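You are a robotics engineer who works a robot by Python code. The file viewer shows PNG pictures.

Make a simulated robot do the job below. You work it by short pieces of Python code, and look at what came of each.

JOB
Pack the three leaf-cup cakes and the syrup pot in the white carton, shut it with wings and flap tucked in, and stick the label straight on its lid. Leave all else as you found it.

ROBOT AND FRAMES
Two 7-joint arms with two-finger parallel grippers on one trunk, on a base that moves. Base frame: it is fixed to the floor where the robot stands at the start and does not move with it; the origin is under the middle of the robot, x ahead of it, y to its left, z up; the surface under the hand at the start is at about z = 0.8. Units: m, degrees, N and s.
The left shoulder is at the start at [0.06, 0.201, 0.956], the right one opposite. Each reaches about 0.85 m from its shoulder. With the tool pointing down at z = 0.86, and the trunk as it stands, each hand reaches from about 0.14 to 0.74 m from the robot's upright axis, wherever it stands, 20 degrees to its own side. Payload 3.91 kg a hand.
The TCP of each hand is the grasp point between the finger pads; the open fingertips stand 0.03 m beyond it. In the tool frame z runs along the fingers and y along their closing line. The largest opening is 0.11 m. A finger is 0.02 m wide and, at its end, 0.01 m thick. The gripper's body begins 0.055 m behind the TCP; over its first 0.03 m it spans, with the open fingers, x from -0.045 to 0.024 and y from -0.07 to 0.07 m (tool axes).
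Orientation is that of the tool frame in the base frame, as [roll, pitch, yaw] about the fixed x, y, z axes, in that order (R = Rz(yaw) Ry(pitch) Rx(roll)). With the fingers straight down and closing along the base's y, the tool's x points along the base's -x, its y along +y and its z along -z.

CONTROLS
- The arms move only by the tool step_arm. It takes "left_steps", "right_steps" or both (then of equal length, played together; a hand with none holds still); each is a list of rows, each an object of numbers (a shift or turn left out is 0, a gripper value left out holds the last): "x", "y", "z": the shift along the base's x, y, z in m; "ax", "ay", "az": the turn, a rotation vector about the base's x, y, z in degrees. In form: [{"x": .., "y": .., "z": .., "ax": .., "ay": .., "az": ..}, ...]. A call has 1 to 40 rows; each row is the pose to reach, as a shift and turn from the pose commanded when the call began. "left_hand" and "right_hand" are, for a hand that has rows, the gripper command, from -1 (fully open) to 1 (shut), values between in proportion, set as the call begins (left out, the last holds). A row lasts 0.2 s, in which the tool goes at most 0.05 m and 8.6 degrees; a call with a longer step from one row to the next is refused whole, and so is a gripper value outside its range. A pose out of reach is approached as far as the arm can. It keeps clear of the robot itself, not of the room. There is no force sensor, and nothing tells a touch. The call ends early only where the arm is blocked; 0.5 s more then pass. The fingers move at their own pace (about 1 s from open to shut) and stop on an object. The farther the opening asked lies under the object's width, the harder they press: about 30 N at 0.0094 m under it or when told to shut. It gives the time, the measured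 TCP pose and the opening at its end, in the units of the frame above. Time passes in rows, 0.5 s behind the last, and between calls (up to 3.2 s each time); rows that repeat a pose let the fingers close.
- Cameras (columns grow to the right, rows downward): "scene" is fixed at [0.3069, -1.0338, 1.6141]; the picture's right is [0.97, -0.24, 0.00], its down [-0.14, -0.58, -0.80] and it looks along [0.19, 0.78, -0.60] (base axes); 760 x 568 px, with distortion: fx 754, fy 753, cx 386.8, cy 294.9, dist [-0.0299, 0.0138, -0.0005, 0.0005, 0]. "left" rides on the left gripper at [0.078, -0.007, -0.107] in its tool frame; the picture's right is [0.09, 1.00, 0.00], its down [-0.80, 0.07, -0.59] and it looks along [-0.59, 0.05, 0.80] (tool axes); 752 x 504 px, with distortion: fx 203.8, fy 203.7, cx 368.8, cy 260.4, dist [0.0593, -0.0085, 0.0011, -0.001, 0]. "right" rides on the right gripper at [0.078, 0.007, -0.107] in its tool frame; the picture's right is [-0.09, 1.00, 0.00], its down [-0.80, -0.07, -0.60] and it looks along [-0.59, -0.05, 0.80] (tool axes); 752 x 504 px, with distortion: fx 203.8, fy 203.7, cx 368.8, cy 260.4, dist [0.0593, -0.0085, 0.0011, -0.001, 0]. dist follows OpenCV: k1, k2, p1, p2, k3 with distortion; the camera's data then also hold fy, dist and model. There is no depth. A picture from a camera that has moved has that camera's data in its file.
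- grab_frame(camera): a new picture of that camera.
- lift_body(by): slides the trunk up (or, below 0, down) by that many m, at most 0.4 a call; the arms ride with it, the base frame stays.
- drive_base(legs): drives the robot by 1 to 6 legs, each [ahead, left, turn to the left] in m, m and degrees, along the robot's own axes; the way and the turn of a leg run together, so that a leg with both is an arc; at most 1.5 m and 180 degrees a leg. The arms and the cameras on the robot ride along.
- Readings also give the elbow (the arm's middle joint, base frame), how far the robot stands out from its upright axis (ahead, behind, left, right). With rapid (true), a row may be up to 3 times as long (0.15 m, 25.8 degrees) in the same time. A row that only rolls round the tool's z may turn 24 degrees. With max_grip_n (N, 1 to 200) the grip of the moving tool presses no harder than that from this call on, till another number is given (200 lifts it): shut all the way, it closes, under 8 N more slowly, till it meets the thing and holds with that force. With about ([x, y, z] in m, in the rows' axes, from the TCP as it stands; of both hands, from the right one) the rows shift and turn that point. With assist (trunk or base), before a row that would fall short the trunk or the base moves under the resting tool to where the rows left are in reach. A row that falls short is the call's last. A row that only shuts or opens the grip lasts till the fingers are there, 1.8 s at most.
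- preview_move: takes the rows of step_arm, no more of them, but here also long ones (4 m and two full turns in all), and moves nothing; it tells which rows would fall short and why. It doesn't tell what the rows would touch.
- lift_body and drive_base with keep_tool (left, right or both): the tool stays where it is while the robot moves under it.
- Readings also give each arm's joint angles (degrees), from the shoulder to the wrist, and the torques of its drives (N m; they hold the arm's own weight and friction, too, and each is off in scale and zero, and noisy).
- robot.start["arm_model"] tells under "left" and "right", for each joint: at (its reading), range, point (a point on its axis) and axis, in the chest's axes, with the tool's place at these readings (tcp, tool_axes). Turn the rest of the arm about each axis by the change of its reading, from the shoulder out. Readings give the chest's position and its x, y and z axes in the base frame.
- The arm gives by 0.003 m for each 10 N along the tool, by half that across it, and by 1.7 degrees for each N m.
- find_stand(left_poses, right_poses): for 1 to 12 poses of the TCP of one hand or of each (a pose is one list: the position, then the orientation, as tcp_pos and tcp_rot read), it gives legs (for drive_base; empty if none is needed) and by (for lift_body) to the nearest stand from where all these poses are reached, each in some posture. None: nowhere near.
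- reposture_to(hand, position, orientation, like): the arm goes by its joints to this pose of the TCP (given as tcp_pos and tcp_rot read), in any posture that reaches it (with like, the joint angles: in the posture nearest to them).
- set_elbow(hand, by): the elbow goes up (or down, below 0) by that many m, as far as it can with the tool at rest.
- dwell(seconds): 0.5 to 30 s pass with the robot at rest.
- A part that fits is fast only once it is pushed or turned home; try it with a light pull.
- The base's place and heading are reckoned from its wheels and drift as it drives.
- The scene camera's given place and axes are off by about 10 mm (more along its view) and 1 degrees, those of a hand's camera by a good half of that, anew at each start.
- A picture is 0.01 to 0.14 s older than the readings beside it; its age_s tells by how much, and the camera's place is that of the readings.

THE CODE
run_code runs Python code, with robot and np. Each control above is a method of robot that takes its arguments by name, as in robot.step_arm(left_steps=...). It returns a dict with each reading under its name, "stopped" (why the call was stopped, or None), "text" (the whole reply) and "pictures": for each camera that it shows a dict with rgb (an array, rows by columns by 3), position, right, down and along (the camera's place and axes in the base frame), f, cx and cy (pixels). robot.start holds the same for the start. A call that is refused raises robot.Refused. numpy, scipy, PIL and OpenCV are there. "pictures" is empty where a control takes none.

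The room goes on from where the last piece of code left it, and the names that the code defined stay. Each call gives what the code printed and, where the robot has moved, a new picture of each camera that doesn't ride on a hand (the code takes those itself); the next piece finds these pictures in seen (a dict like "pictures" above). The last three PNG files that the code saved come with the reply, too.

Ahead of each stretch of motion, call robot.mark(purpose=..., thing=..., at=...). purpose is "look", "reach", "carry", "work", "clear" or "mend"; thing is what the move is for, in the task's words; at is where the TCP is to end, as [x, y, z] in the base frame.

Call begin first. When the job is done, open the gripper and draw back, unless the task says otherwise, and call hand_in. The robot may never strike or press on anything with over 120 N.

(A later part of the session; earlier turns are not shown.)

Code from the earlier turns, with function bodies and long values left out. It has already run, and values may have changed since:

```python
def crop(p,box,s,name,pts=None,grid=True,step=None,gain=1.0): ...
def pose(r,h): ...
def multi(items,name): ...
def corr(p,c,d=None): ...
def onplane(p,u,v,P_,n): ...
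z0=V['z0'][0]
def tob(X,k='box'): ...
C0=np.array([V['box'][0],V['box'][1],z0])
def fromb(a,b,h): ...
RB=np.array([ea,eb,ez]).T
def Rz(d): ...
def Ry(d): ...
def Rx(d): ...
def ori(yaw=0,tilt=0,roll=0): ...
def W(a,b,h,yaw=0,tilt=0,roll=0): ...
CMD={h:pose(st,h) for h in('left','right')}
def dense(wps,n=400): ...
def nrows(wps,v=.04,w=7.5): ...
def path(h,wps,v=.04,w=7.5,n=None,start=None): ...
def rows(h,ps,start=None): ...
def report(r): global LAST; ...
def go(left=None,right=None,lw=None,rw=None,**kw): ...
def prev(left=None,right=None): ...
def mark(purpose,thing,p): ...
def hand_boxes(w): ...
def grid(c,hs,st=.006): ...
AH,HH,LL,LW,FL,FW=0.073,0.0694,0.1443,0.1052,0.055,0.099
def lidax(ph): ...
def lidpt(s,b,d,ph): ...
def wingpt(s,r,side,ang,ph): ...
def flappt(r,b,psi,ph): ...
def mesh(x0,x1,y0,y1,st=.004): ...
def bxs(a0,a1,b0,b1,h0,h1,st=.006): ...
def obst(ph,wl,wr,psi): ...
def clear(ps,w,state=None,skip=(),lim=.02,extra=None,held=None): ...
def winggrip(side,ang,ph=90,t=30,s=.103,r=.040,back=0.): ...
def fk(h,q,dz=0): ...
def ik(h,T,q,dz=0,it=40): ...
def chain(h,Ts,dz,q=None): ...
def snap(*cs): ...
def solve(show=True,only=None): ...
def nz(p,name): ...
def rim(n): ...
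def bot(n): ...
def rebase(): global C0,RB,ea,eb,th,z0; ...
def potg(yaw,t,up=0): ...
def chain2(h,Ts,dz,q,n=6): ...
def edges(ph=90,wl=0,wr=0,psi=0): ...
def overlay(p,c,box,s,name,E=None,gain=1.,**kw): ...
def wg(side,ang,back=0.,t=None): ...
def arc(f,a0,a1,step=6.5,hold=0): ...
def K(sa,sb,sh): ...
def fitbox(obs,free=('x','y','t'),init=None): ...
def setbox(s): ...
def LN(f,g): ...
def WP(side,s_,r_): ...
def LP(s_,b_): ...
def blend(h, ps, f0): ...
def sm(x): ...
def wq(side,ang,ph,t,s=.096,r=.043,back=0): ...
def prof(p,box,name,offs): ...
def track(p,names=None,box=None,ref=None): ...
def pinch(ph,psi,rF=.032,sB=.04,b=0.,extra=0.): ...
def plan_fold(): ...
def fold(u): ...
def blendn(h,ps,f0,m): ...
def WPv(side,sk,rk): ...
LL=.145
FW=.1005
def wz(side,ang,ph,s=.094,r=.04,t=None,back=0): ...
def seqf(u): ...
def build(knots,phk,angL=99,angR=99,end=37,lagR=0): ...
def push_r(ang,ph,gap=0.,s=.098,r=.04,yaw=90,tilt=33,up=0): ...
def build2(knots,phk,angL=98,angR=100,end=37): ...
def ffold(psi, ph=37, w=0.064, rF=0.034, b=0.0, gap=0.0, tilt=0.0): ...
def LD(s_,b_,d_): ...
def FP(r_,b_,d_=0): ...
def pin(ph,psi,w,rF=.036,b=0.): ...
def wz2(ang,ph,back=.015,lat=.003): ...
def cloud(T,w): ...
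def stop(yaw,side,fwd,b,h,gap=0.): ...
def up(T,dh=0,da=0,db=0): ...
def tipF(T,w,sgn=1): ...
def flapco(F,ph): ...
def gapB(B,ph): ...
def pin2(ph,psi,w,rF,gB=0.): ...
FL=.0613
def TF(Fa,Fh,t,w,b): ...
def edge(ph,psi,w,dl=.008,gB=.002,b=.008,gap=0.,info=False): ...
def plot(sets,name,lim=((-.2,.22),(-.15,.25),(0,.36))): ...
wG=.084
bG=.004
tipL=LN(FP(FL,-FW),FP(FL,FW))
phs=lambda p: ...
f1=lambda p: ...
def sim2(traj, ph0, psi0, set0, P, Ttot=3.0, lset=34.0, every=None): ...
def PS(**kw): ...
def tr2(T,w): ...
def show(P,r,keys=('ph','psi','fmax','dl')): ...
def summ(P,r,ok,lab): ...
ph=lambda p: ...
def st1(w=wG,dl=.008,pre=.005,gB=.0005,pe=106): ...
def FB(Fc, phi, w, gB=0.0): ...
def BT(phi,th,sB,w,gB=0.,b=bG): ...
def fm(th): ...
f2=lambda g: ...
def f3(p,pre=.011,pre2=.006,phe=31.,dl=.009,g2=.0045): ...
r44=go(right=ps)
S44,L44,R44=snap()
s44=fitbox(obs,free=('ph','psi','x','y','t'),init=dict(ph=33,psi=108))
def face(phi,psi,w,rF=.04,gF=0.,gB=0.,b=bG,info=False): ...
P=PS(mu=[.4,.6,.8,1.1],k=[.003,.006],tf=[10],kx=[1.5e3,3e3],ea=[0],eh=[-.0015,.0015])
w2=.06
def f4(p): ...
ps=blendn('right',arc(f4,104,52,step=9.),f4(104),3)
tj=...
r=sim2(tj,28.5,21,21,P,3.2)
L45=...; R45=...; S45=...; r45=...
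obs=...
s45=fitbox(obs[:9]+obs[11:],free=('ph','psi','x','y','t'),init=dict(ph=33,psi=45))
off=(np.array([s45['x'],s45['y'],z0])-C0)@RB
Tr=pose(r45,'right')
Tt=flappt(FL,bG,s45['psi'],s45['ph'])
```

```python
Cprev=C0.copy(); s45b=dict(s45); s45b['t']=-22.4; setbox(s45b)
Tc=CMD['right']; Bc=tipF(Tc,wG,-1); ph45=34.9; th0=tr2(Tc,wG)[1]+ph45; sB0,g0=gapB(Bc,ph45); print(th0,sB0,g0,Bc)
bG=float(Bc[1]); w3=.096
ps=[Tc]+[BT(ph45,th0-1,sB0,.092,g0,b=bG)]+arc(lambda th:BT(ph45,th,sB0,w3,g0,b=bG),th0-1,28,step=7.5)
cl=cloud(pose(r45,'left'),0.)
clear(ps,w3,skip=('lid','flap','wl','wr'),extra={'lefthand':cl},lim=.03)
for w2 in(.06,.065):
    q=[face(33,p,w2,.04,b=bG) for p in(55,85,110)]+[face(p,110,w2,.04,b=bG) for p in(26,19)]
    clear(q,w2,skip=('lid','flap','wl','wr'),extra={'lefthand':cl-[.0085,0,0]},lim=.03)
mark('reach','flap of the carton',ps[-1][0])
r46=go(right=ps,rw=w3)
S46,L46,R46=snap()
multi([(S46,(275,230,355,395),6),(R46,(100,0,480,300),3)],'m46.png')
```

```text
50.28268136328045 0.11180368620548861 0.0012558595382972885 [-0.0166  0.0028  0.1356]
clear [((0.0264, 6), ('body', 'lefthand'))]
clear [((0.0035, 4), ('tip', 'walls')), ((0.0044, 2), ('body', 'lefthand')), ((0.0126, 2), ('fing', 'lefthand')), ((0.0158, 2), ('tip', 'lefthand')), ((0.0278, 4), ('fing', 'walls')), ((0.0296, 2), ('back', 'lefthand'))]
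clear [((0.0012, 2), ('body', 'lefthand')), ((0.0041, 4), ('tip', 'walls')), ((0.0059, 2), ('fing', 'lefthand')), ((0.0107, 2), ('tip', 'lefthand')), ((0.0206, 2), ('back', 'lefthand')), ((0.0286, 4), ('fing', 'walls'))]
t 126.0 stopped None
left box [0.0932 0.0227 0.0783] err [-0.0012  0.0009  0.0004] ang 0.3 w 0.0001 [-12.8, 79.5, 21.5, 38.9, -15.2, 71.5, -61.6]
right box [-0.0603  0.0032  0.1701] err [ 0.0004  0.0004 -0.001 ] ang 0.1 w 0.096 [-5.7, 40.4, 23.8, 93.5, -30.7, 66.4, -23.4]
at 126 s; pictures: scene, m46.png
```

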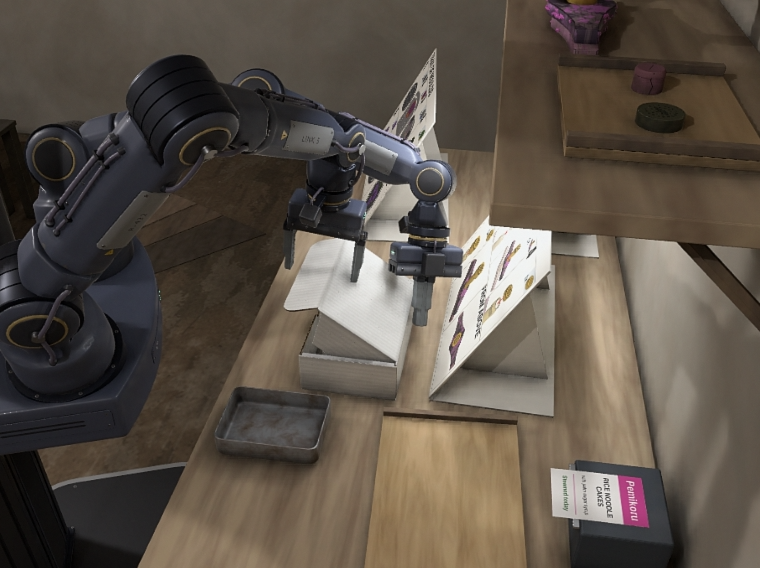

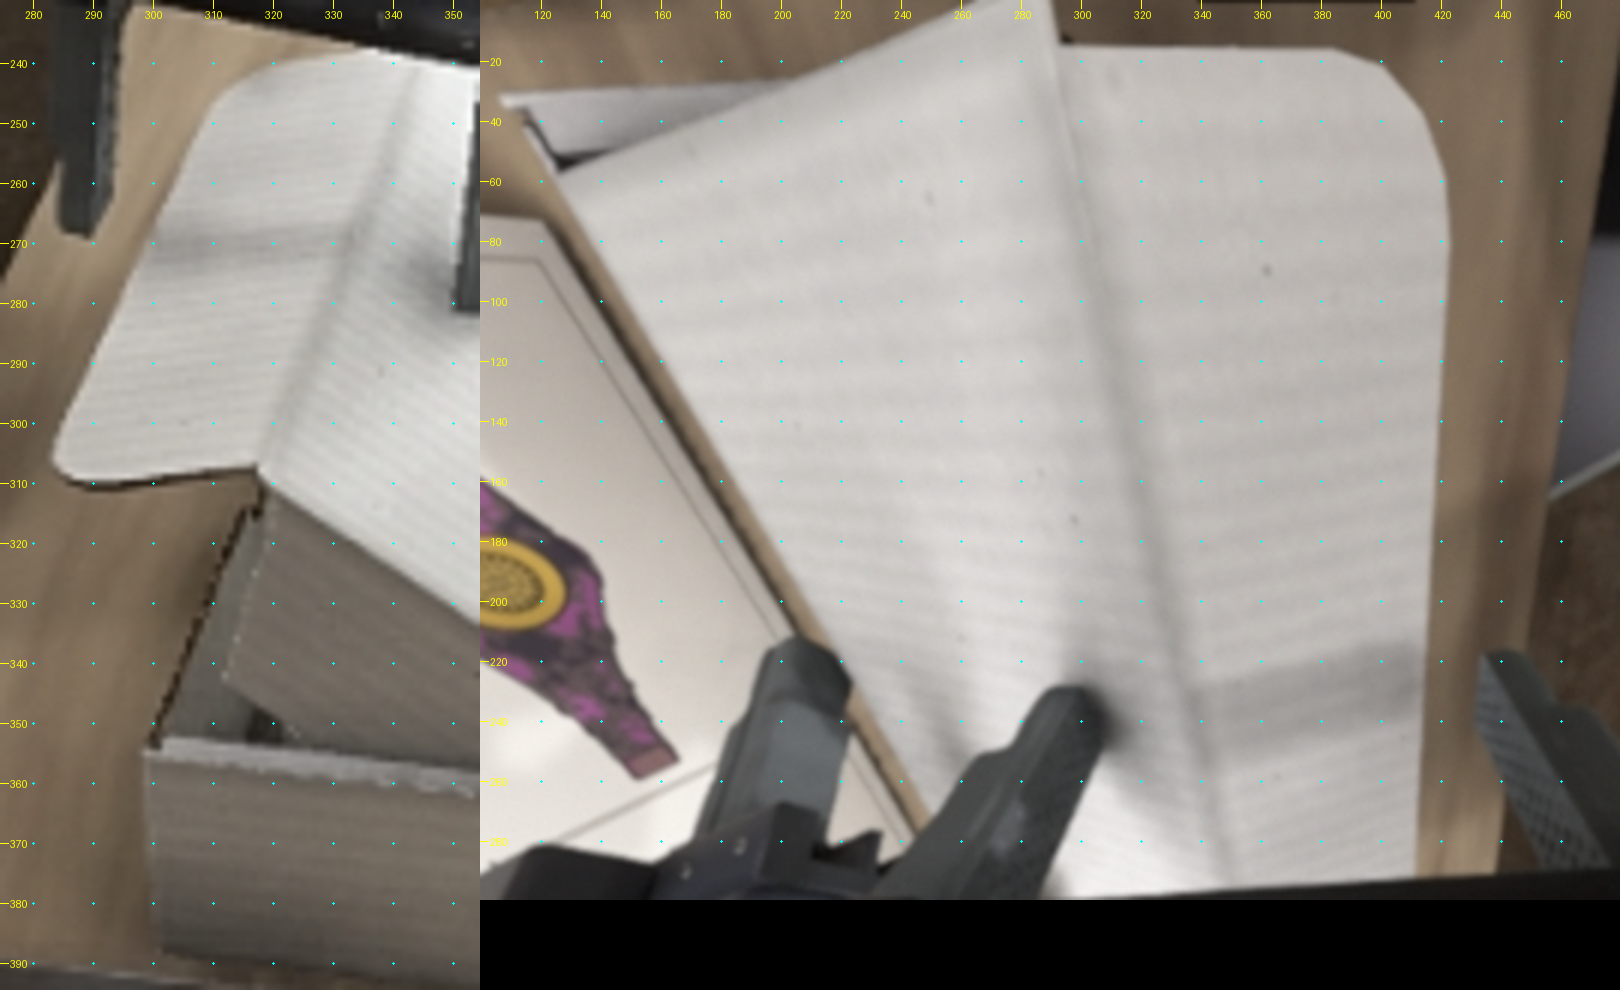

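```python
obs=[('scene',S46,LD(LL,-LW,-.0015),317.2,308.7),
('scene',S46,tipL,284.2,301.3),('scene',S46,tipL,308.2,250),
('scene',S46,LN(FP(0,-FW),FP(.06,-FW)),294,309.7),
('right',R46,tipL,422.3,85),('right',R46,tipL,416.7,180),('right',R46,tipL,411.3,285),
('right',R46,LN(FP(0,-FW),FP(.06,-FW)),380,15.7),('right',R46,LN(FP(0,-FW),FP(.06,-FW)),300,14.3),
('right',R46,LN(LD(0,-LW,-.0015),LD(LL,-LW,-.0015)),258,2),('right',R46,LN(LD(0,-LW,-.0015),LD(LL,-LW,-.0015)),140,52),
('right',R46,K(1,-1,1),106,31.3),
('scene',S46,K(-1,-1,1),298.4,354.7),('scene',S46,K(1,-1,1),396.3,367.3),('scene',S46,K(1,-1,0),395,399.8)]
s46=fitbox(obs,free=('ph','psi','x','y','t'),init=dict(ph=35,psi=53)); off=(np.array([s46['x'],s46['y'],z0])-C0)@RB; print('shift',off)
Tr=pose(r46,'right'); print(gapB(tipF(Tr,.096,-1)-off,s46['ph']))
w2=.059; bG=0.
def f5(p,rF=.04,w=w2):
    x=[53,70,100,110]
    return face(np.interp(p,x,[34.9,33.5,30.5,28.5]),p,w,rF,np.interp(p,x,[0,-.002,-.003,-.003]),np.interp(p,x,[.001,.002,.003,.003]),b=bG)
f6=lambda phi,rF=.04,w=w2:face(phi,110,w,rF,-.003,np.interp(phi,[19,26,28.5],[-.001,.001,.003]),b=bG)
q=[f5(p) for p in(55,85,100,110)]+[f6(p) for p in(25,19)]
clear(q,w2,skip=('lid','flap','wl','wr'),extra={'lefthand':cloud(pose(r46,'left'),0)-[.0085,0,0]},lim=.03)
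P=PS(mu=[.5,.7,.9,1.2],k=[.003,.006],tf=[10],kx=[1.5e3,3e3],ea=[0],eh=[-.002,.002])
tj=[tr2(face(34.9,53,w2,.04,.003,.001),w2)]+[tr2(f5(p),w2) for p in np.linspace(53,110,10)]
r=sim2(tj,34.9,53,53,P,1.8); summ(P,r,(r['T'].imag>.072)&(r['T'].real>-.069),'fold'); print(r['psi'].round(0),r['ph'].round(0))
tj+=[tr2(f6(p),w2) for p in np.linspace(28.5,19,4)]
r=sim2(tj,34.9,53,53,P,2.4); summ(P,r,(r['T'].imag<.062)&(r['T'].real>-.072),'tuck'); print(r['psi'].round(0),r['ph'].round(0),(r['T'].imag*1000).round(0))
face(34.9,53,w2,.04,0,.001,info=True)
```

```text
{'ph': 35.1712, 'psi': 53.3692, 'x': 0.5034, 'y': -0.082, 't': -22.4538} moved [-0.0107 -0.0102  0.    ] turn -0.93 res [-1.1 -1.6  0.4  0.7 -0.3 -0.6 -0.2  0.4 -0.1  0.6 -0.7  0.6 -2.3  1.
 -1.3 -0.5 -1.9 -1.7 -1.4 -0.9]
shift [-0.0015 -0.001   0.    ]
(np.float64(0.10970757262357465), np.float64(0.0009540658968710293))
clear [((0.0038, 5), ('tip', 'walls')), ((0.019, 3), ('fing', 'lefthand')), ((0.0195, 3), ('body', 'lefthand')), ((0.0222, 3), ('tip', 'lefthand')), ((0.0271, 5), ('fing', 'walls'))]
fold mu 0.50: 8/8 F9 | mu 0.70: 8/8 F9 | mu 0.90: 8/8 F9 | mu 1.20: 8/8 F9
[111. 110. 112. 111. 107. 106. 109. 108. 111. 110. 112. 111. 107. 106.
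 109. 108. 111. 110. 112. 111. 107. 106. 109. 108. 111. 110. 112. 111.
 107. 106. 109. 108.] [28. 30. 28. 30. 28. 30. 28. 31. 28. 30. 28. 30. 28. 30. 28. 31. 28. 30.
 28. 30. 28. 30. 28. 30. 28. 30. 28. 30. 28. 30. 28. 30.]
tuck mu 0.50: 8/8 F12 | mu 0.70: 8/8 F15 | mu 0.90: 8/8 F17 | mu 1.20: 7/8 F21
[110. 110. 111. 111. 104. 105. 108. 108. 109. 108. 111. 110. 104. 103.
 107. 107. 109. 108. 111. 110. 104. 104. 108. 107. 109. 108. 111. 110.
 104. 104. 108. 107.] [17. 20. 18. 20. 17. 20. 18. 21. 17. 20. 18. 20. 18. 20. 19. 21. 18. 20.
 18. 21. 18. 20. 19. 21. 18. 20. 19. 21. 19. 21. 20. 22.] [51. 57. 53. 58. 51. 58. 54. 60. 52. 57. 53. 59. 52. 58. 55. 61. 52. 58.
 54. 59. 53. 59. 56. 61. 53. 59. 54. 60. 54. 60. 57. 62.]
ph 34.9 psi 53 th 34.6 t -0.3 F [-0.0839  0.1414] sB 0.122 T [-0.1037  0.1333]
at 126 s; pictures: none, as the robot has not moved
```

```python
w2=.064; bG=.003
Tc=CMD['right']; Bc=tipF(Tc,w3,-1); sB0,g0=gapB(Bc,34.9)
Te=BT(34.9,29.5,sB0,w2,g0,b=bG); print(flapco(tipF(Te,w2),34.9))
q=[f5(p,.038,w2) for p in(55,85,100,110)]+[f6(p,.038,w2) for p in(25,19)]
clear(q,w2,skip=('lid','flap','wl','wr'),extra={'lefthand':cloud(pose(r46,'left'),0)-[.0085,0,0]},lim=.03)
ps=[Tc,BT(34.9,28.5,sB0,.078,g0,b=bG),Te,Te]
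mark('reach','flap of the carton',ps[-1][0])
r47=go(right=ps,rw=w2)
S47,L47,R47=snap()
multi([(S47,(275,230,365,395),6),(R47,(100,0,480,300),3)],'m47.png')
```

```text
(np.float64(0.036518963408425094), np.float64(54.30799054005979))
clear [((0.0043, 3), ('body', 'lefthand')), ((0.0067, 5), ('tip', 'walls')), ((0.0095, 3), ('fing', 'lefthand')), ((0.0136, 3), ('tip', 'lefthand')), ((0.0276, 3), ('back', 'lefthand'))]
t 127.6 stopped None
left box [0.0932 0.0228 0.0783] err [-0.0012  0.001   0.0004] ang 0.3 w 0.0001 [-12.8, 79.5, 21.5, 38.8, -15.2, 71.5, -61.6]
right box [-0.0469  0.0029  0.1685] err [-0.0012 -0.0001  0.    ] ang 0.3 w 0.0642 [-5.3, 41.1, 23.1, 92.0, -31.8, 66.0, -24.5]
at 128 s; pictures: scene, m47.png
```

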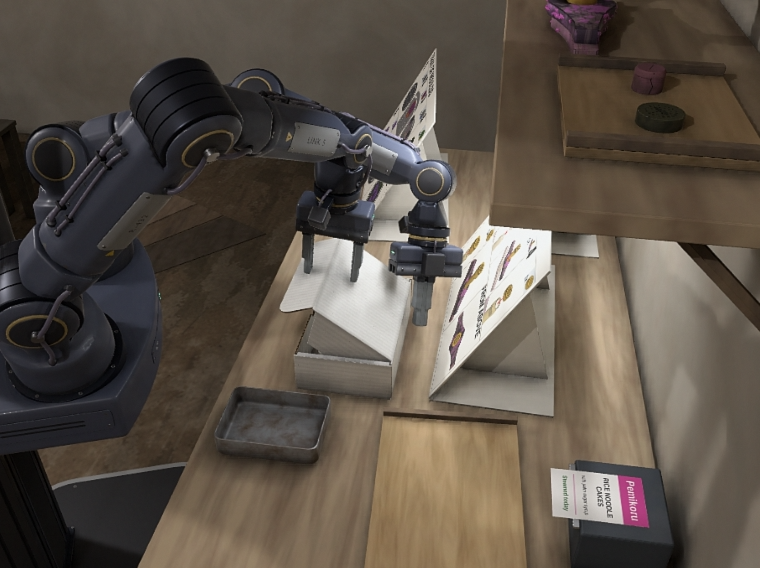

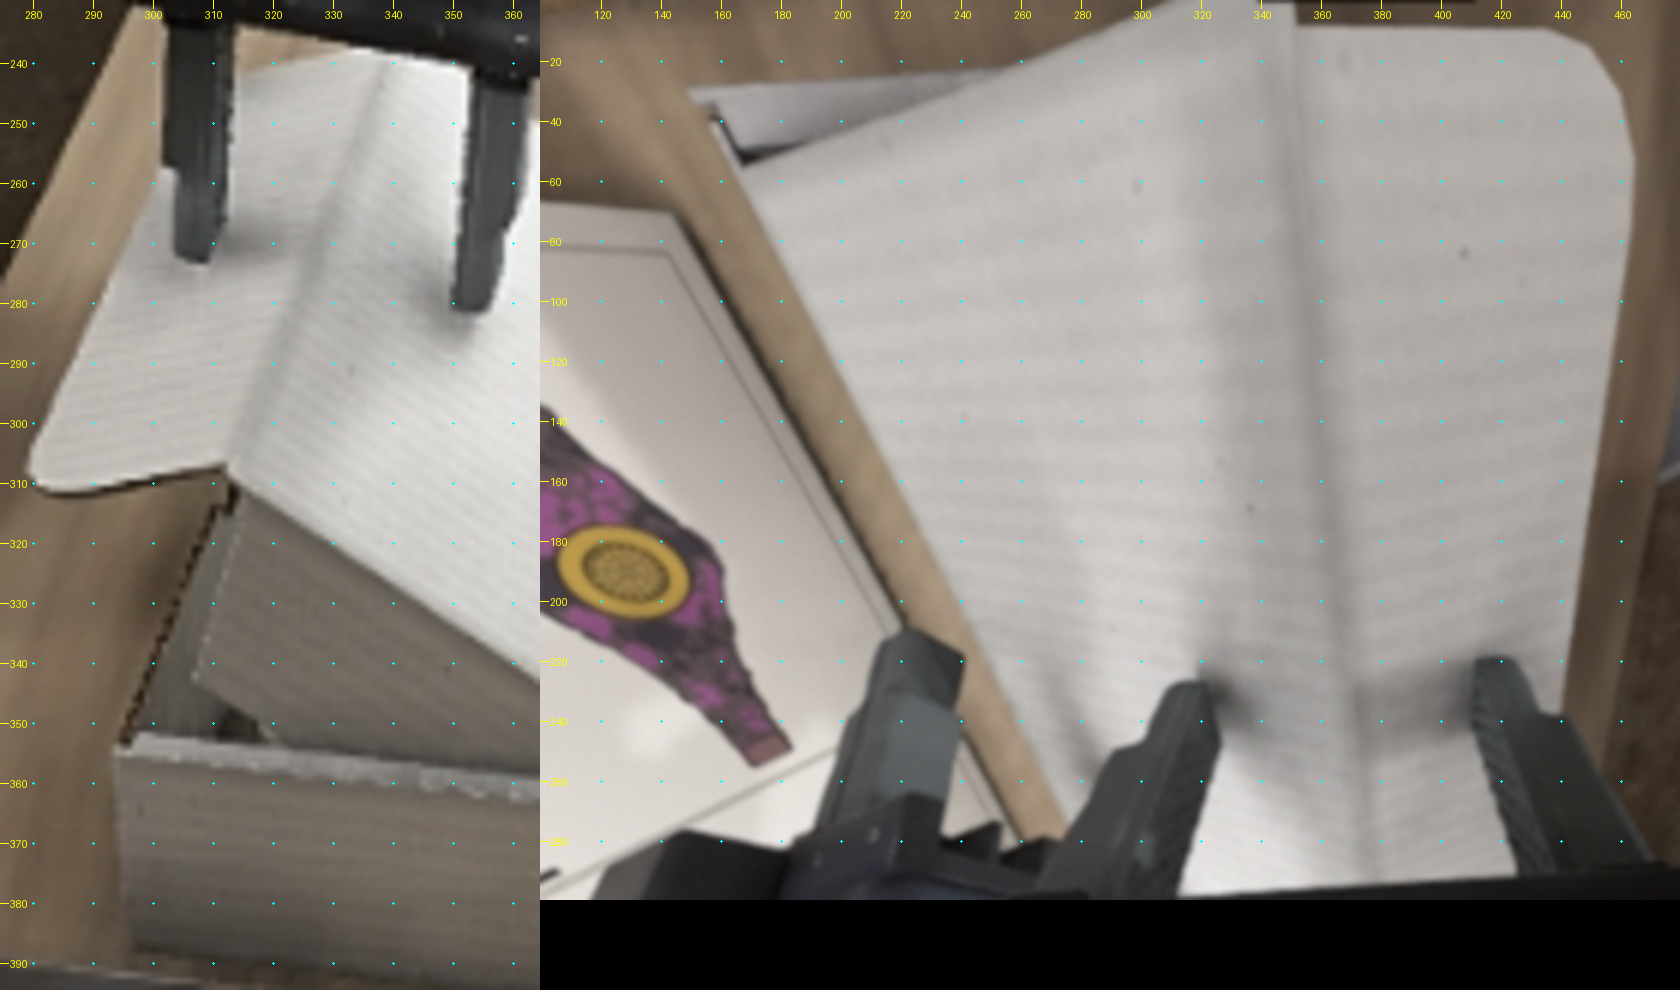

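```python
obs=[('scene',S47,LD(LL,-LW,-.0015),312.3,308.2),
('scene',S47,tipL,280,302.5),('scene',S47,tipL,300.5,259.5),
('scene',S47,LN(FP(0,-FW),FP(.06,-FW)),290,310.6),
('right',R47,tipL,462.3,85),('right',R47,tipL,448,180),('right',R47,tipL,440.5,232),
('right',R47,LN(FP(0,-FW),FP(.06,-FW)),432,9.3),('right',R47,LN(FP(0,-FW),FP(.06,-FW)),356,8.5),
('right',R47,LN(LD(0,-LW,-.0015),LD(LL,-LW,-.0015)),306,2),('right',R47,LN(LD(0,-LW,-.0015),LD(LL,-LW,-.0015)),180,51),
('right',R47,K(1,-1,1),148.5,29.5),
('scene',S47,K(-1,-1,1),293.3,354.3)]
s47=fitbox(obs,free=('ph','psi','x','y','t'),init=dict(ph=35,psi=53)); off=(np.array([s47['x'],s47['y'],z0])-C0)@RB; print('shift',off)
Cb47=C0.copy(); setbox(s47)
Tr=pose(r47,'right'); print(gapB(tipF(Tr,w2,-1),s47['ph']),flapco(tipF(Tr,w2),s47['ph']),tipF(Tr,w2),tr2(Tr,w2))
print('left now',tob(CMD['left'][0]), 'stop ref',tob(up(stop(-65,26,0,.012,.051,gap=.001),0,-.0035)[0]))
bG=float(tipF(CMD['right'],w2)[1])
q=[f5(p,.031,w2) for p in(55,85,100,110)]+[f6(p,.031,w2) for p in(25,19,15)]
for yaw,side,fwd in[(-65,26,0),(-65,36,0),(-65,26,-8),(-65,33,-6),(-55,33,-5),(-75,33,-5)]:
    Tn=stop(yaw,side,fwd,.012,.051,gap=-.0025); c=cloud(Tn,0); m=(c[:,2]<.071)&(c[:,0]<c[c[:,2]<.071,0].min()+.001)
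    print(yaw,side,fwd,'contact',c[m].mean(0)); clear(q,w2,skip=('lid','flap','wl','wr','walls'),extra={'lefthand':c},lim=.02); clear([Tn],0,skip=('flap','wl','wr','walls'),lim=.025,state=dict(ph=36,wl=90,wr=90,psi=53))
```

```text
{'ph': 34.59, 'psi': 55.3151, 'x': 0.4969, 'y': -0.0784, 't': -22.2335} moved [-0.0179 -0.0093  0.    ] turn -0.71 res [-1.2 -1.3  0.3  0.9 -0.6 -0.4 -0.2  0.  -0.1  0.8 -0.8  0.4 -1.   0.5
 -0.5 -0.8]
shift [-0.0088 -0.0002  0.    ]
(np.float64(0.105612184736359), np.float64(0.006048160980644431)) (np.float64(0.028743014604945032), np.float64(57.7312077517716)) [-0.0729  0.0034  0.1418] (np.complex128(-0.07285297508740336+0.1418151977861669j), np.float64(-5.599434748853939), 0.064)
left now [0.1033 0.0218 0.078 ] stop ref [0.0857 0.0252 0.078 ]
-65 26 0 contact [0.0724 0.0201 0.0567]
clear [((-0.0021, 4), ('body', 'lefthand')), ((0.0057, 3), ('fing', 'lefthand')), ((0.0118, 3), ('tip', 'lefthand')), ((0.017, 3), ('back', 'lefthand'))]
clear [((-0.0007, 0), ('tip', 'lid')), ((0.0003, 0), ('fing', 'lid')), ((0.0137, 0), ('body', 'lid'))]
-65 36 0 contact [0.0722 0.0293 0.0694]
clear [((0.0172, 5), ('body', 'lefthand')), ((0.0181, 3), ('fing', 'lefthand'))]
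clear [((-0.0002, 0), ('fing', 'lid')), ((0.0037, 0), ('tip', 'lid')), ((0.0112, 0), ('body', 'lid'))]
-65 26 -8 contact [0.0687 0.0163 0.0507]
clear [((0.0056, 3), ('body', 'lefthand')), ((0.0145, 3), ('fing', 'lefthand'))]
clear [((-0.0008, 0), ('tip', 'lid')), ((0.0004, 0), ('fing', 'lid'))]
-65 33 -6 contact [0.0702 0.0184 0.0534]
clear [((0.0123, 4), ('body', 'lefthand')), ((0.0184, 3), ('fing', 'lefthand'))]
clear [((-0.0003, 0), ('tip', 'lid')), ((-0.0001, 0), ('fing', 'lid')), ((0.0196, 0), ('body', 'lid'))]
-55 33 -5 contact [0.0706 0.0164 0.0545]
clear [((0.0134, 3), ('body', 'lefthand')), ((0.0185, 3), ('fing', 'lefthand'))]
clear [((-0.0011, 0), ('tip', 'lid')), ((0.0007, 0), ('fing', 'lid'))]
-75 33 -5 contact [0.0672 0.0309 0.07  ]
clear [((0.0137, 3), ('fing', 'lefthand')), ((0.0163, 5), ('body', 'lefthand'))]
clear [((-0.0011, 0), ('fing', 'lid')), ((-0.0009, 0), ('tip', 'lid')), ((0.0115, 0), ('body', 'lid'))]
at 128 s; pictures: none, as the robot has not moved
```

```python
rF=.030
def f5(p):
    x=[56,70,100,111]
    return face(np.interp(p,x,[34.6,33.5,30.5,28.5]),p,w2,rF,np.interp(p,x,[0,-.0015,-.003,-.003]),np.interp(p,x,[.005,.002,.002,.002]),b=bG)
f6=lambda phi:face(phi,111,w2,rF,-.003,np.interp(phi,[15,26,28.5],[-.001,.001,.002]),b=bG)
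ps=blendn('right',arc(f5,56,111,step=8.,hold=1),f5(56),2)
P=PS(mu=[.35,.5,.7,1.1],k=[.003,.006],tf=[8],kx=[1.5e3,3e3],ea=[0],eh=[-.002,.002])
tj=[tr2(face(34.6,53,w2,rF,.002,.005),w2)]+[tr2(T,w2) for T in ps]
r=sim2(tj,34.6,53,53,P,1.8); ok=(r['T'].imag>.072)&(r['T'].real>-.0705); summ(P,r,ok,'fold'); print(r['psi'].round(0),r['ph'].round(0))
Tn=stop(-65,34,-3,.012,.051,gap=-.002); pl=path('left',[Tn],v=.012,w=5); print(len(pl),len(ps))
clear(ps+[f6(p) for p in(25,19,15)],w2,skip=('lid','flap','wl','wr'),extra={'lefthand':cloud(Tn,0)},lim=.02)
clear(pl,0,skip=('flap','wl','wr'),lim=.025,state=dict(ph=36,wl=90,wr=90,psi=53))
prev(left=pl,right=ps)
```

```text
fold mu 0.35: 7/8 F11 | mu 0.50: 6/8 F12 | mu 0.70: 6/8 F15 | mu 1.10: 6/8 F20
[110. 108. 113. 111. 103. 102. 108. 107. 110. 108. 113. 111. 102. 102.
 108. 107. 109. 108. 113. 111.  99. 102. 107. 107. 106. 108. 113. 111.
  93. 102. 106. 107.] [28. 30. 28. 30. 29. 30. 29. 30. 28. 30. 28. 30. 29. 30. 29. 31. 28. 30.
 28. 30. 29. 30. 29. 31. 29. 30. 28. 30. 29. 30. 29. 30.]
4 10
clear [((0.006, 12), ('tip', 'walls')), ((0.0127, 10), ('body', 'lefthand')), ((0.0143, 9), ('fing', 'lefthand'))]
clear [((-0.0018, 3), ('tip', 'walls')), ((-0.0006, 3), ('fing', 'lid')), ((-0.0004, 3), ('tip', 'lid')), ((0.0005, 3), ('fing', 'walls')), ((0.0146, 3), ('body', 'lid')), ((0.0249, 0), ('body', 'sign'))]
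every row is in reach
at 128 s; pictures: scene
```

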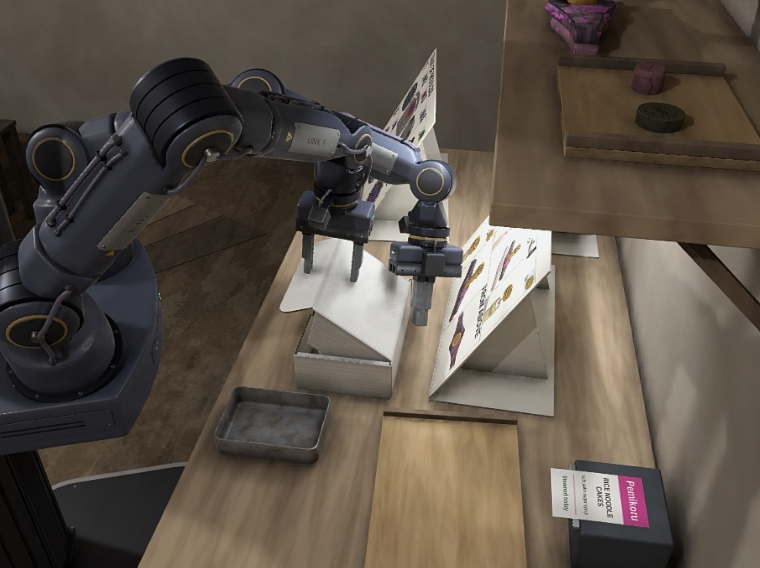

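```python
mark('work','flap of the carton',ps[-1][0])
r48=go(left=pl,right=ps)
S48,L48,R48=snap()
print(r48['right_joint torques'],r48['left_joint torques'])
multi([(S48,(275,240,395,400),6),(R48,(260,0,480,300),3)],'m48.png')
```

```text
t 129.8 stopped None
left box [0.0879 0.0284 0.0764] err [ 0.0016 -0.0003  0.0006] ang 0.5 w 0.0001 [-7.5, 78.6, 25.1, 42.8, -10.9, 71.5, -63.8]
right box [-0.0284  0.0051  0.1393] err [-0.0038  0.0017  0.0005] ang 0.7 w 0.0649 [-6.0, 43.2, 21.4, 94.8, -39.0, 59.6, -20.0]
[-3.05, -10.59, 1.43, -7.44, -0.97, -0.29, 0.02] [-6.23, -17.77, 6.04, -1.92, 0.66, 1.7, -0.11]
at 130 s; pictures: scene, m48.png
```

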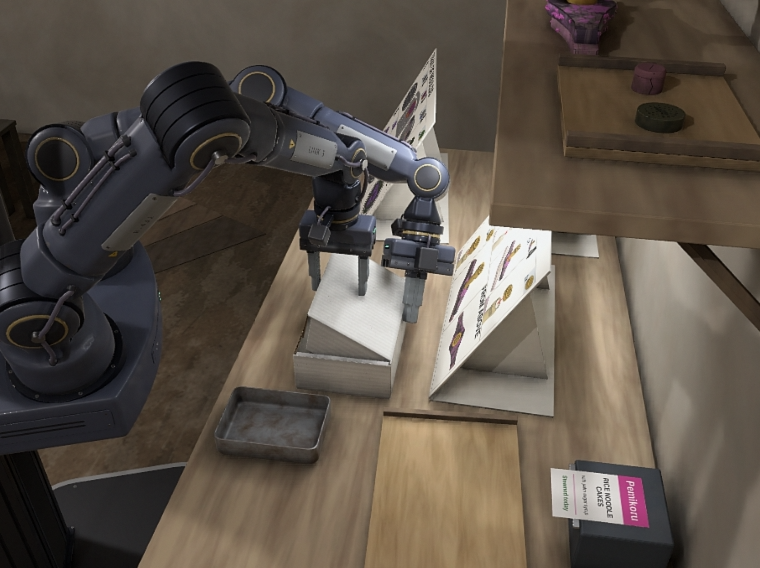

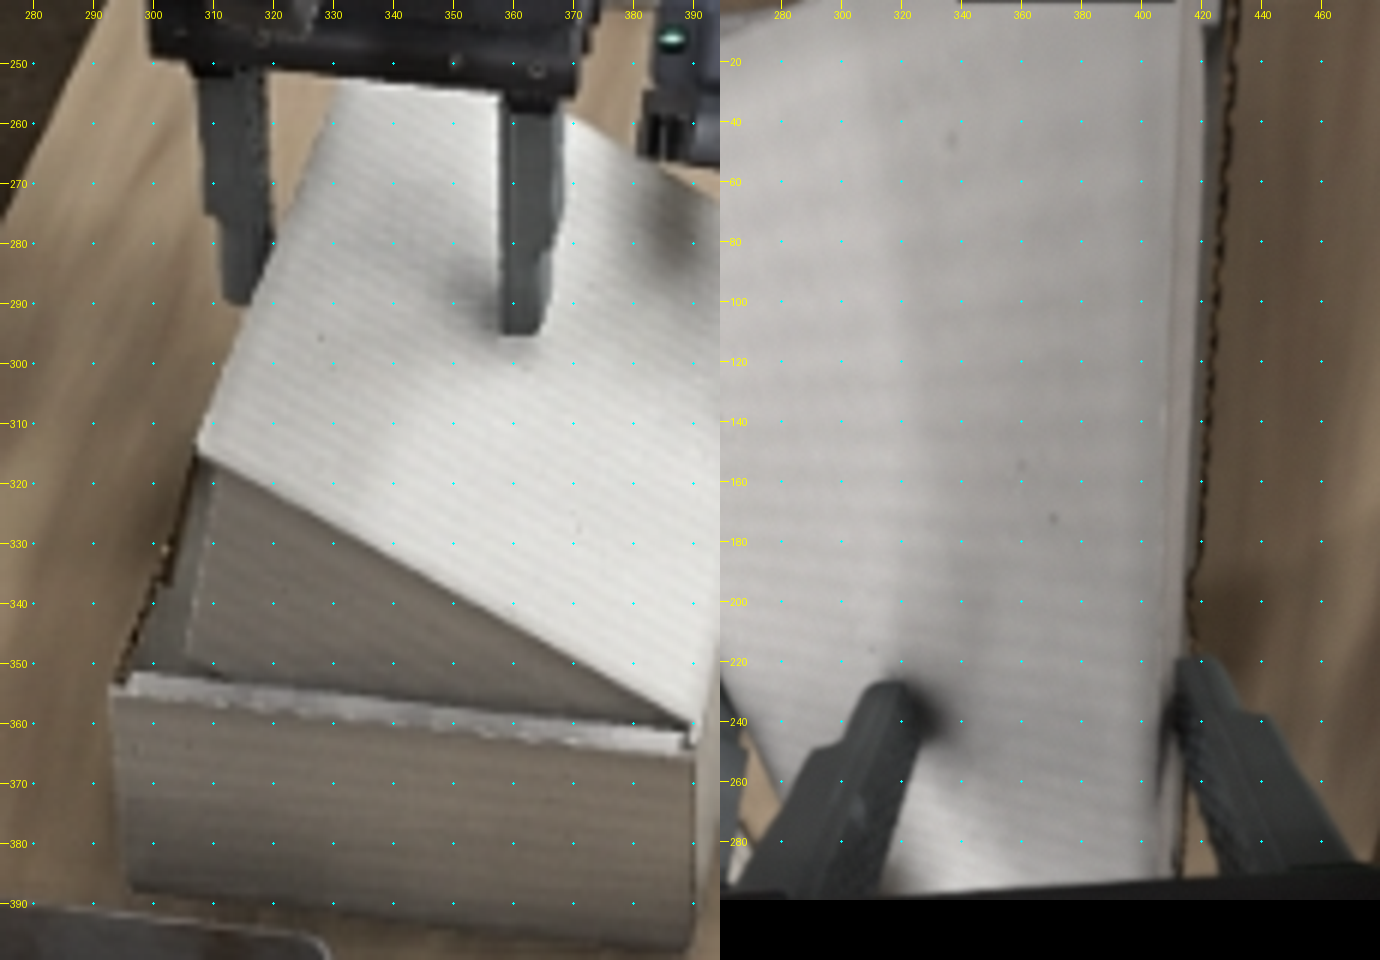

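```python
multi([(R48,(390,0,450,110),9),(R48,(390,100,450,210),9),(R48,(385,200,445,300),9)],'m48a.png')
crop(S48,(285,305,325,360),16,'m48b.png',gain=1.5)
crop(L48,(0,0,520,300),3,'m48c.png')
print(tob(corr(R48,'right')['position']))
```

```text
[-0.037  -0.0718  0.2447]
at 130 s; pictures: m48a.png, m48b.png, m48c.png
```

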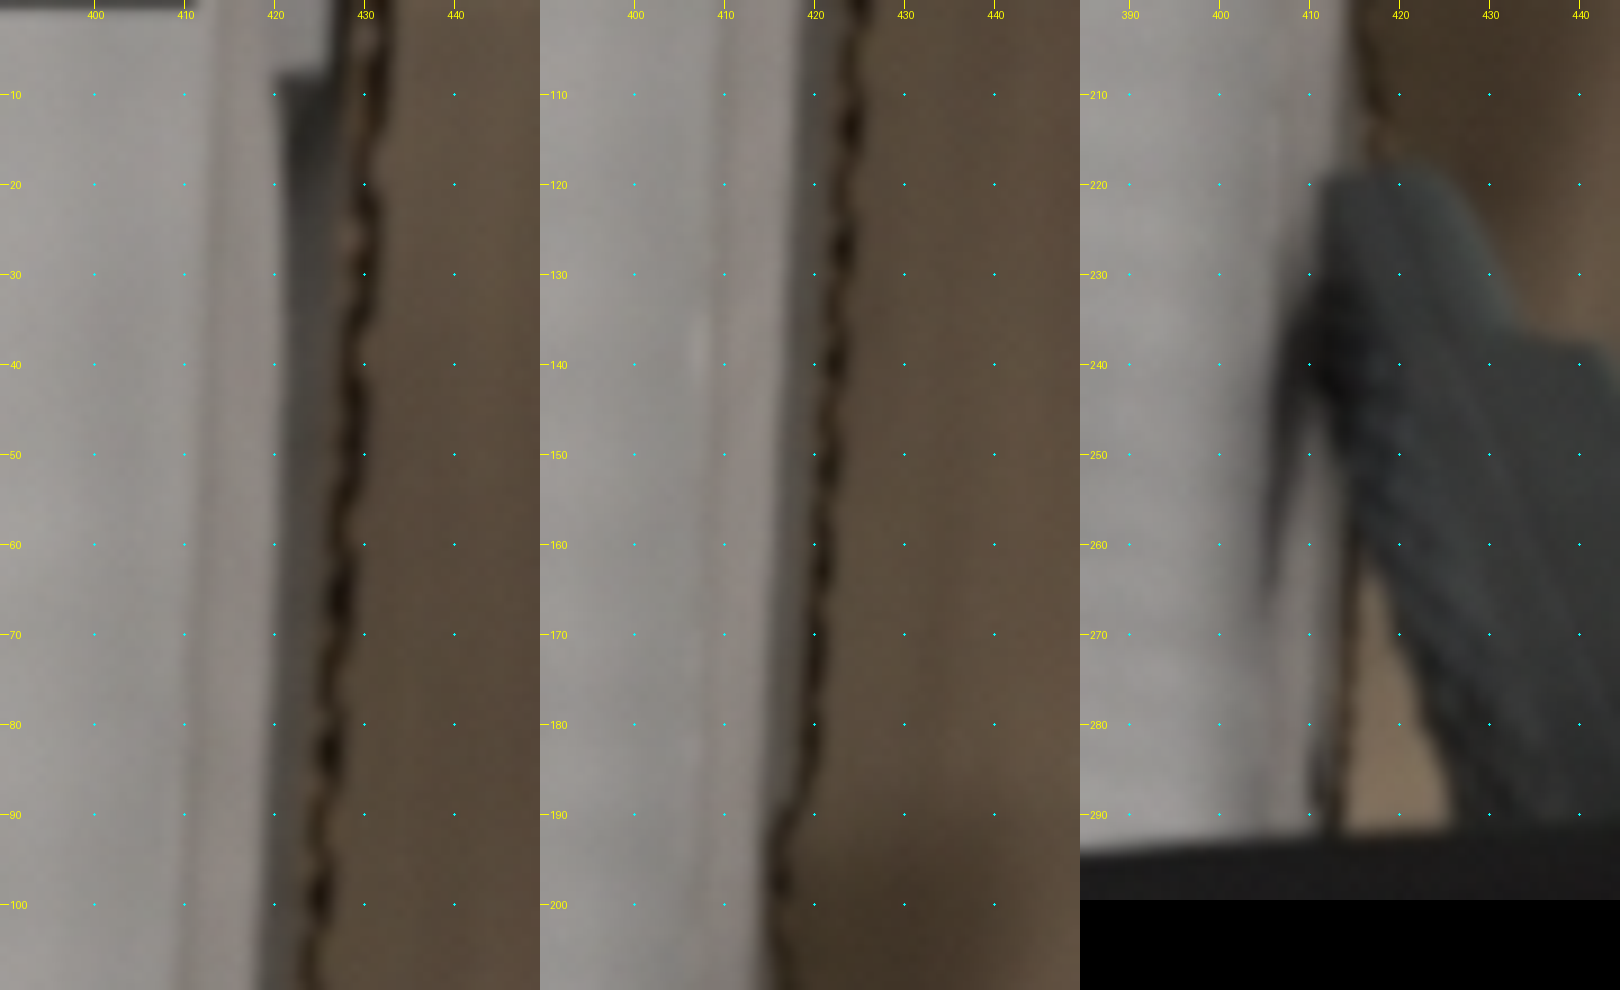

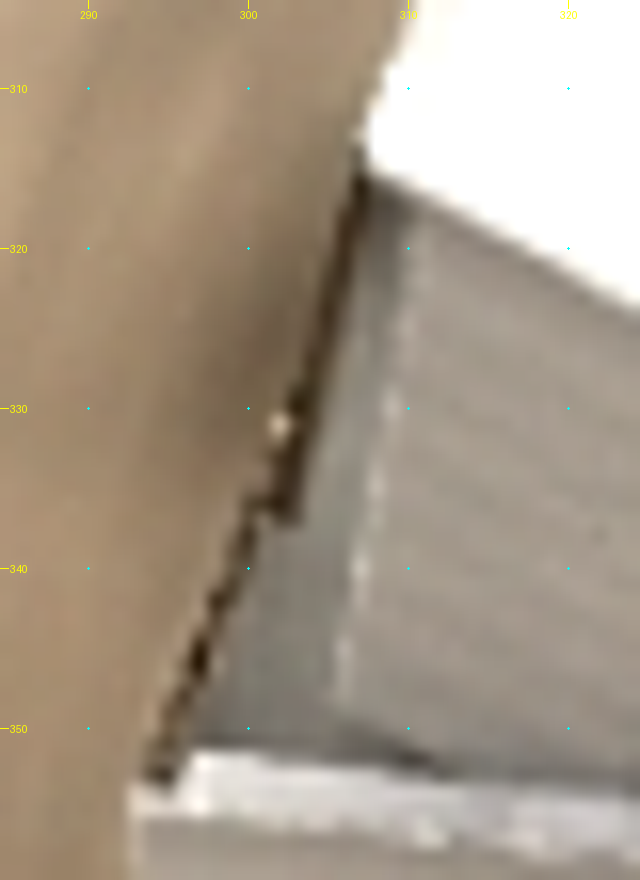

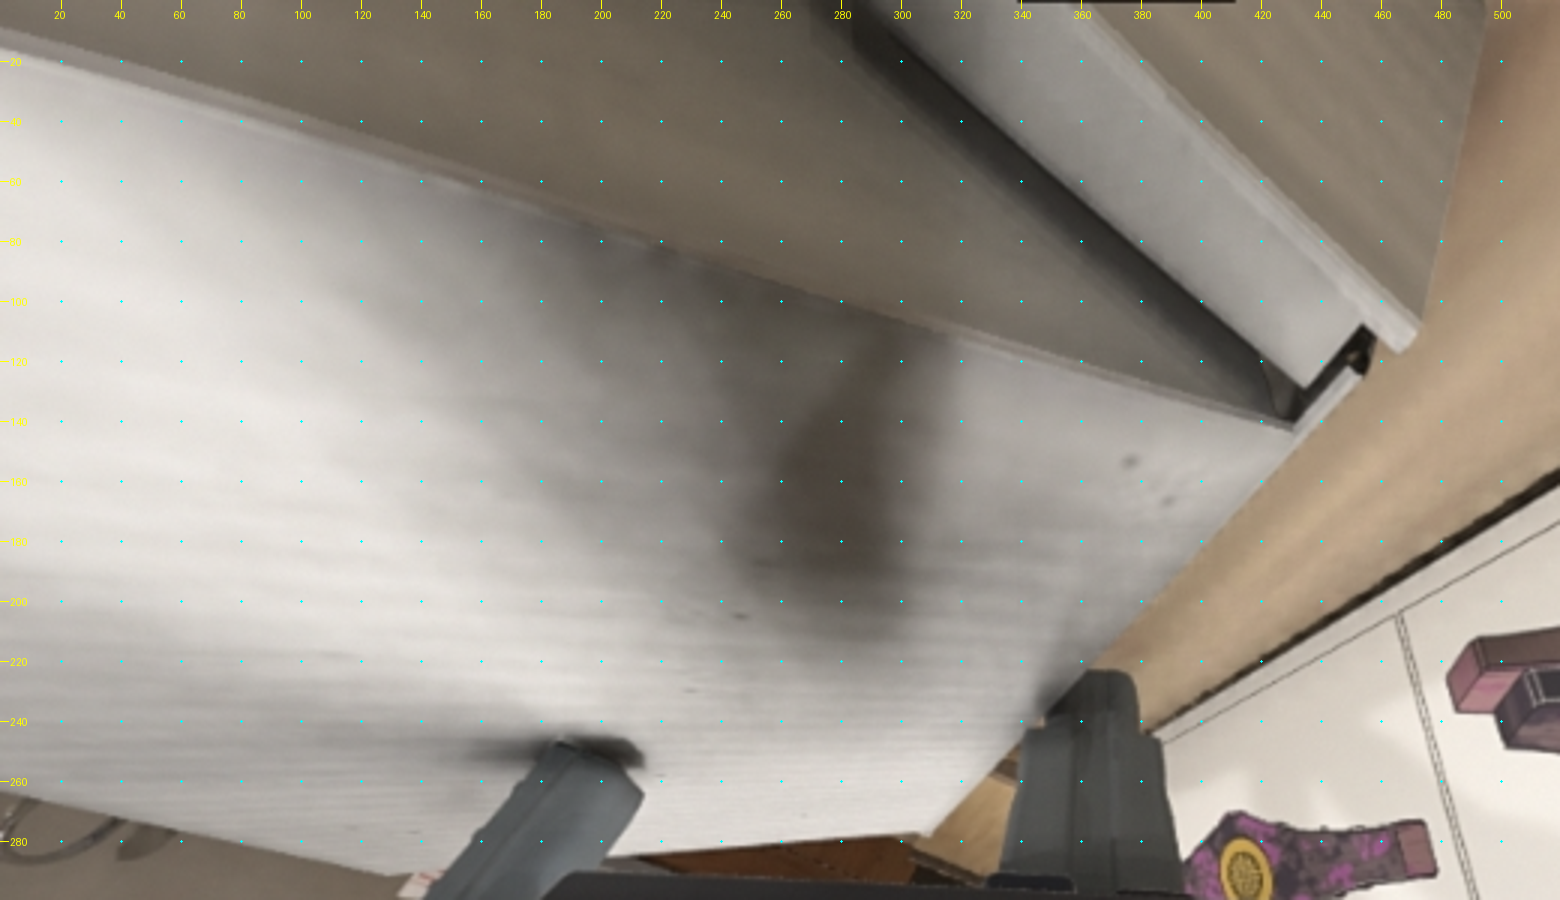

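```python
f6=lambda phi:face(phi,np.interp(phi,[16,22,28.5],[107,111,111]),w2,rF,np.interp(phi,[16,22,27,28.5],[-.003,-.0045,-.0045,-.003]),np.interp(phi,[16,26,28.5],[-.001,.001,.002]),b=bG)
ps=arc(f6,28.5,16,step=2.8)
for T in ps: print(tr2(T,w2))
clear(ps,w2,skip=('lid','flap','wl','wr'),extra={'lefthand':cloud(pose(r48,'left'),0)},lim=.02)
mark('work','flap of the carton',ps[-1][0])
r49=go(right=ps)
S49,L49,R49=snap()
print(r49['right_joint torques'],r49['left_joint torques'])
multi([(S49,(275,240,395,400),6),(R49,(300,0,520,300),3)],'m49.png')
```

```text
(np.complex128(-0.056005763585754736+0.10610832213001031j), np.float64(0.6827779134914495), 0.064)
(np.complex128(-0.056913059288904264+0.10096608678331975j), np.float64(2.0296572043562837), 0.064)
(np.complex128(-0.05810566778597871+0.09555209503098983j), np.float64(3.921437444221348), 0.064)
(np.complex128(-0.06000166544471078+0.09004234151858337j), np.float64(6.187332494288276), 0.064)
(np.complex128(-0.06215708685752074+0.08441919234488782j), np.float64(8.60751257314024), 0.064)
(np.complex128(-0.063413457090952+0.08077387253746415j), np.float64(10.129103774982084), 0.064)
(np.complex128(-0.06385960217520315+0.07939816434842906j), np.float64(10.694157121521105), 0.064)
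clear [((0.0082, 6), ('tip', 'walls')), ((0.0103, 2), ('body', 'lefthand')), ((0.0147, 0), ('fing', 'lefthand'))]
t 131.5 stopped None
left box [0.0876 0.0284 0.0764] err [ 0.0013 -0.0004  0.0006] ang 0.3 w 0.0001 [-7.5, 78.6, 25.1, 42.8, -10.9, 71.6, -63.8]
right box [-0.0377  0.0044  0.1157] err [0.0003 0.001  0.0009] ang 0.2 w 0.0656 [-13.4, 42.0, 14.6, 104.3, -51.6, 48.1, -5.1]
[-4.08, -9.46, 1.96, -4.67, -0.34, -0.09, 0.09] [-6.46, -18.02, 6.37, -1.95, 0.73, 1.19, -0.12]
at 132 s; pictures: scene, m49.png
```

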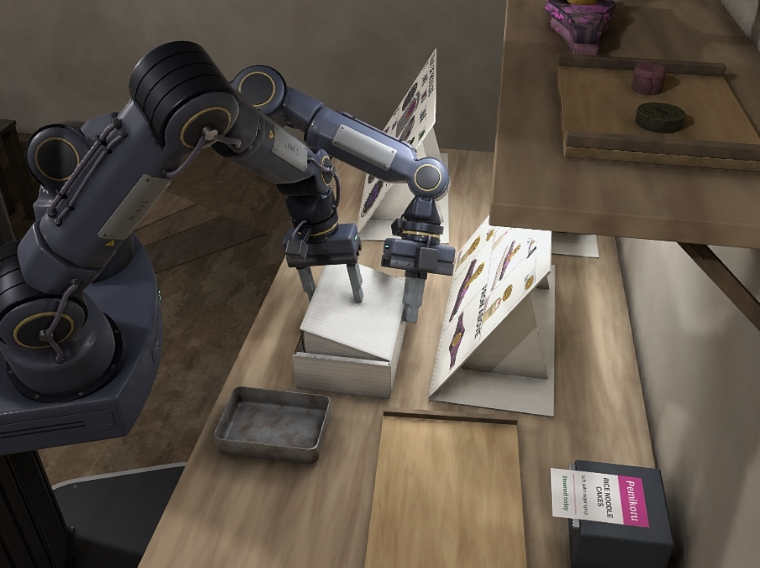

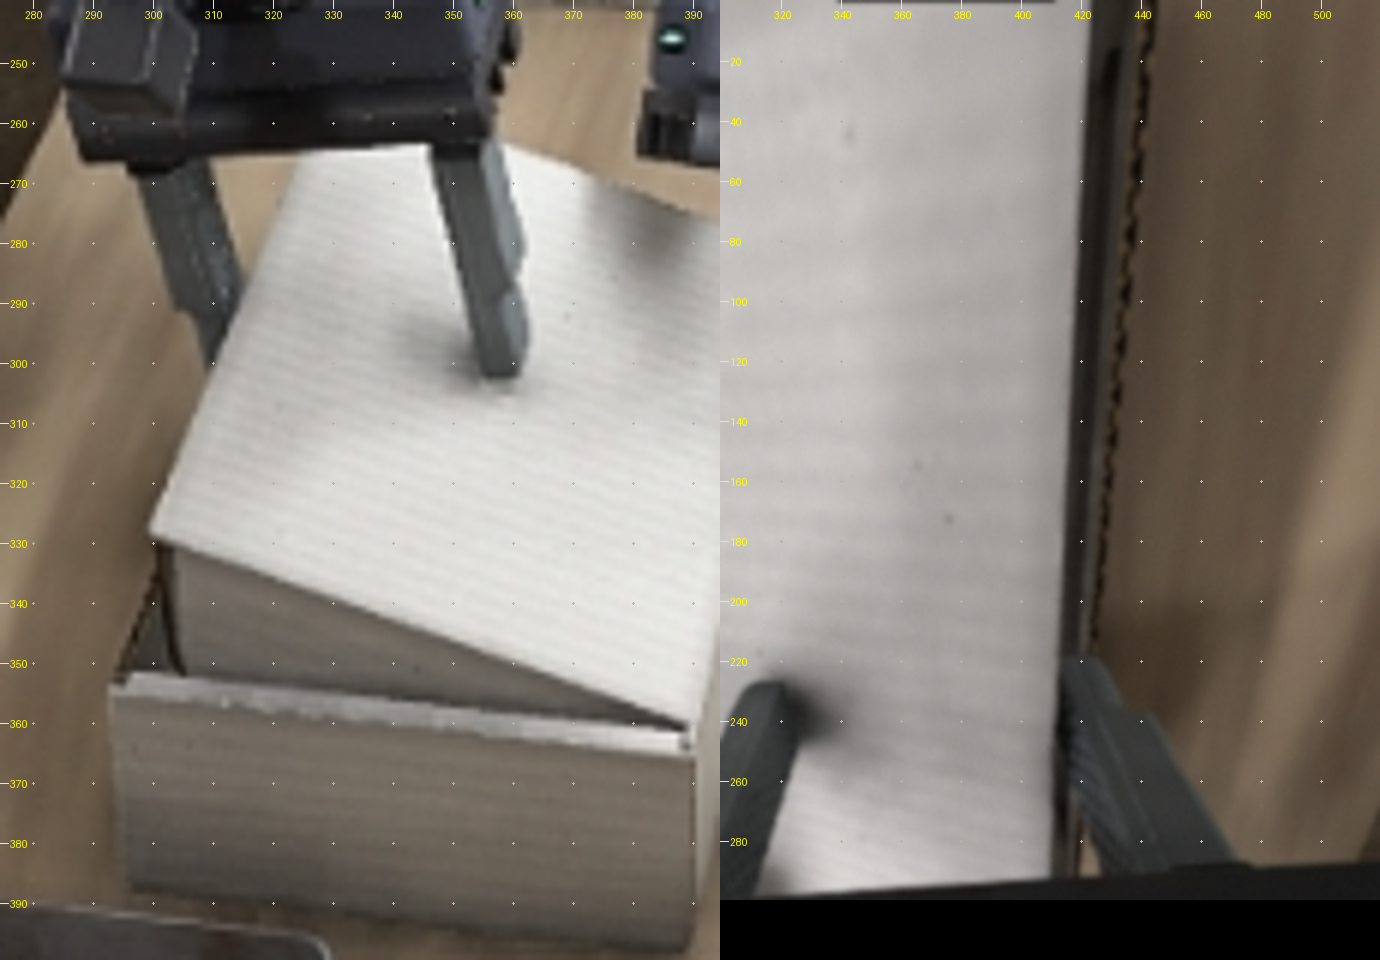

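```python
Tc=CMD['right']; Bc=tipF(Tc,w2,-1); sB0,g0=gapB(Bc,16); t0_=tr2(Tc,w2)[1]; print(sB0,g0,t0_)
w4=.084
def f7(phi,t,w=w4): return BT(phi,t+phi,sB0+.002,w,g0,b=bG)
ps=[f7(16,9,w2),f7(15.5,5,.076),f7(14,2)]+[f7(p,2) for p in(11.5,8.5,5.5,2.7,.5,-1,-1.5)]
for T in ps: print(tipF(T,w4),tipF(T,w4,-1))
clear(ps,w4,skip=('lid','flap','wl','wr'),extra={'lefthand':cloud(pose(r49,'left'),0)},lim=.02)
mark('work','lid of the carton',ps[-1][0])
r50=go(right=ps,rw=w4)
S50,L50,R50=snap()
print(r50['right_joint torques'],r50['left_joint torques'])
multi([(S50,(275,260,415,405),6),(R50,(100,0,520,300),2)],'m50.png'); crop(L50,(0,0,520,300),3,'m50b.png')
```

```text
0.07761569066223192 -0.0010000000000000143 10.694157121521105
[-0.076   0.0034  0.0802] [0.007  0.0034 0.0934]
[-0.0828  0.0034  0.0842] [0.0009 0.0034 0.0915]
[-0.0876  0.0034  0.0862] [-0.0036  0.0034  0.0891]
[-0.0884  0.0034  0.0828] [-0.0044  0.0034  0.0858]
[-0.0891  0.0034  0.0787] [-0.0052  0.0034  0.0817]
[-0.0897  0.0034  0.0746] [-0.0057  0.0034  0.0775]
[-0.09    0.0034  0.0707] [-0.006   0.0034  0.0736]
[-0.0901  0.0034  0.0677] [-0.0061  0.0034  0.0706]
[-0.0901  0.0034  0.0656] [-0.0061  0.0034  0.0685]
[-0.0901  0.0034  0.0649] [-0.0061  0.0034  0.0678]
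clear [((0.0109, 0), ('tip', 'walls')), ((0.0135, 9), ('body', 'lefthand'))]
t 133.6 stopped None
left box [0.0854 0.0275 0.0765] err [-0.001  -0.0013  0.0007] ang 0.2 w 0.0001 [-7.6, 78.7, 25.1, 42.8, -10.9, 71.8, -63.8]
right box [-0.05    0.0046  0.0982] err [-0.0009  0.0012  0.0019] ang 0.4 w 0.085 [-8.8, 45.2, 17.6, 101.7, -44.6, 50.3, -12.2]
[-4.35, -8.76, 2.4, -3.08, -0.06, 0.01, 0.03] [-6.25, -18.93, 6.32, -3.31, 0.67, 0.19, -0.13]
at 134 s; pictures: scene, m50.png, m50b.png
```

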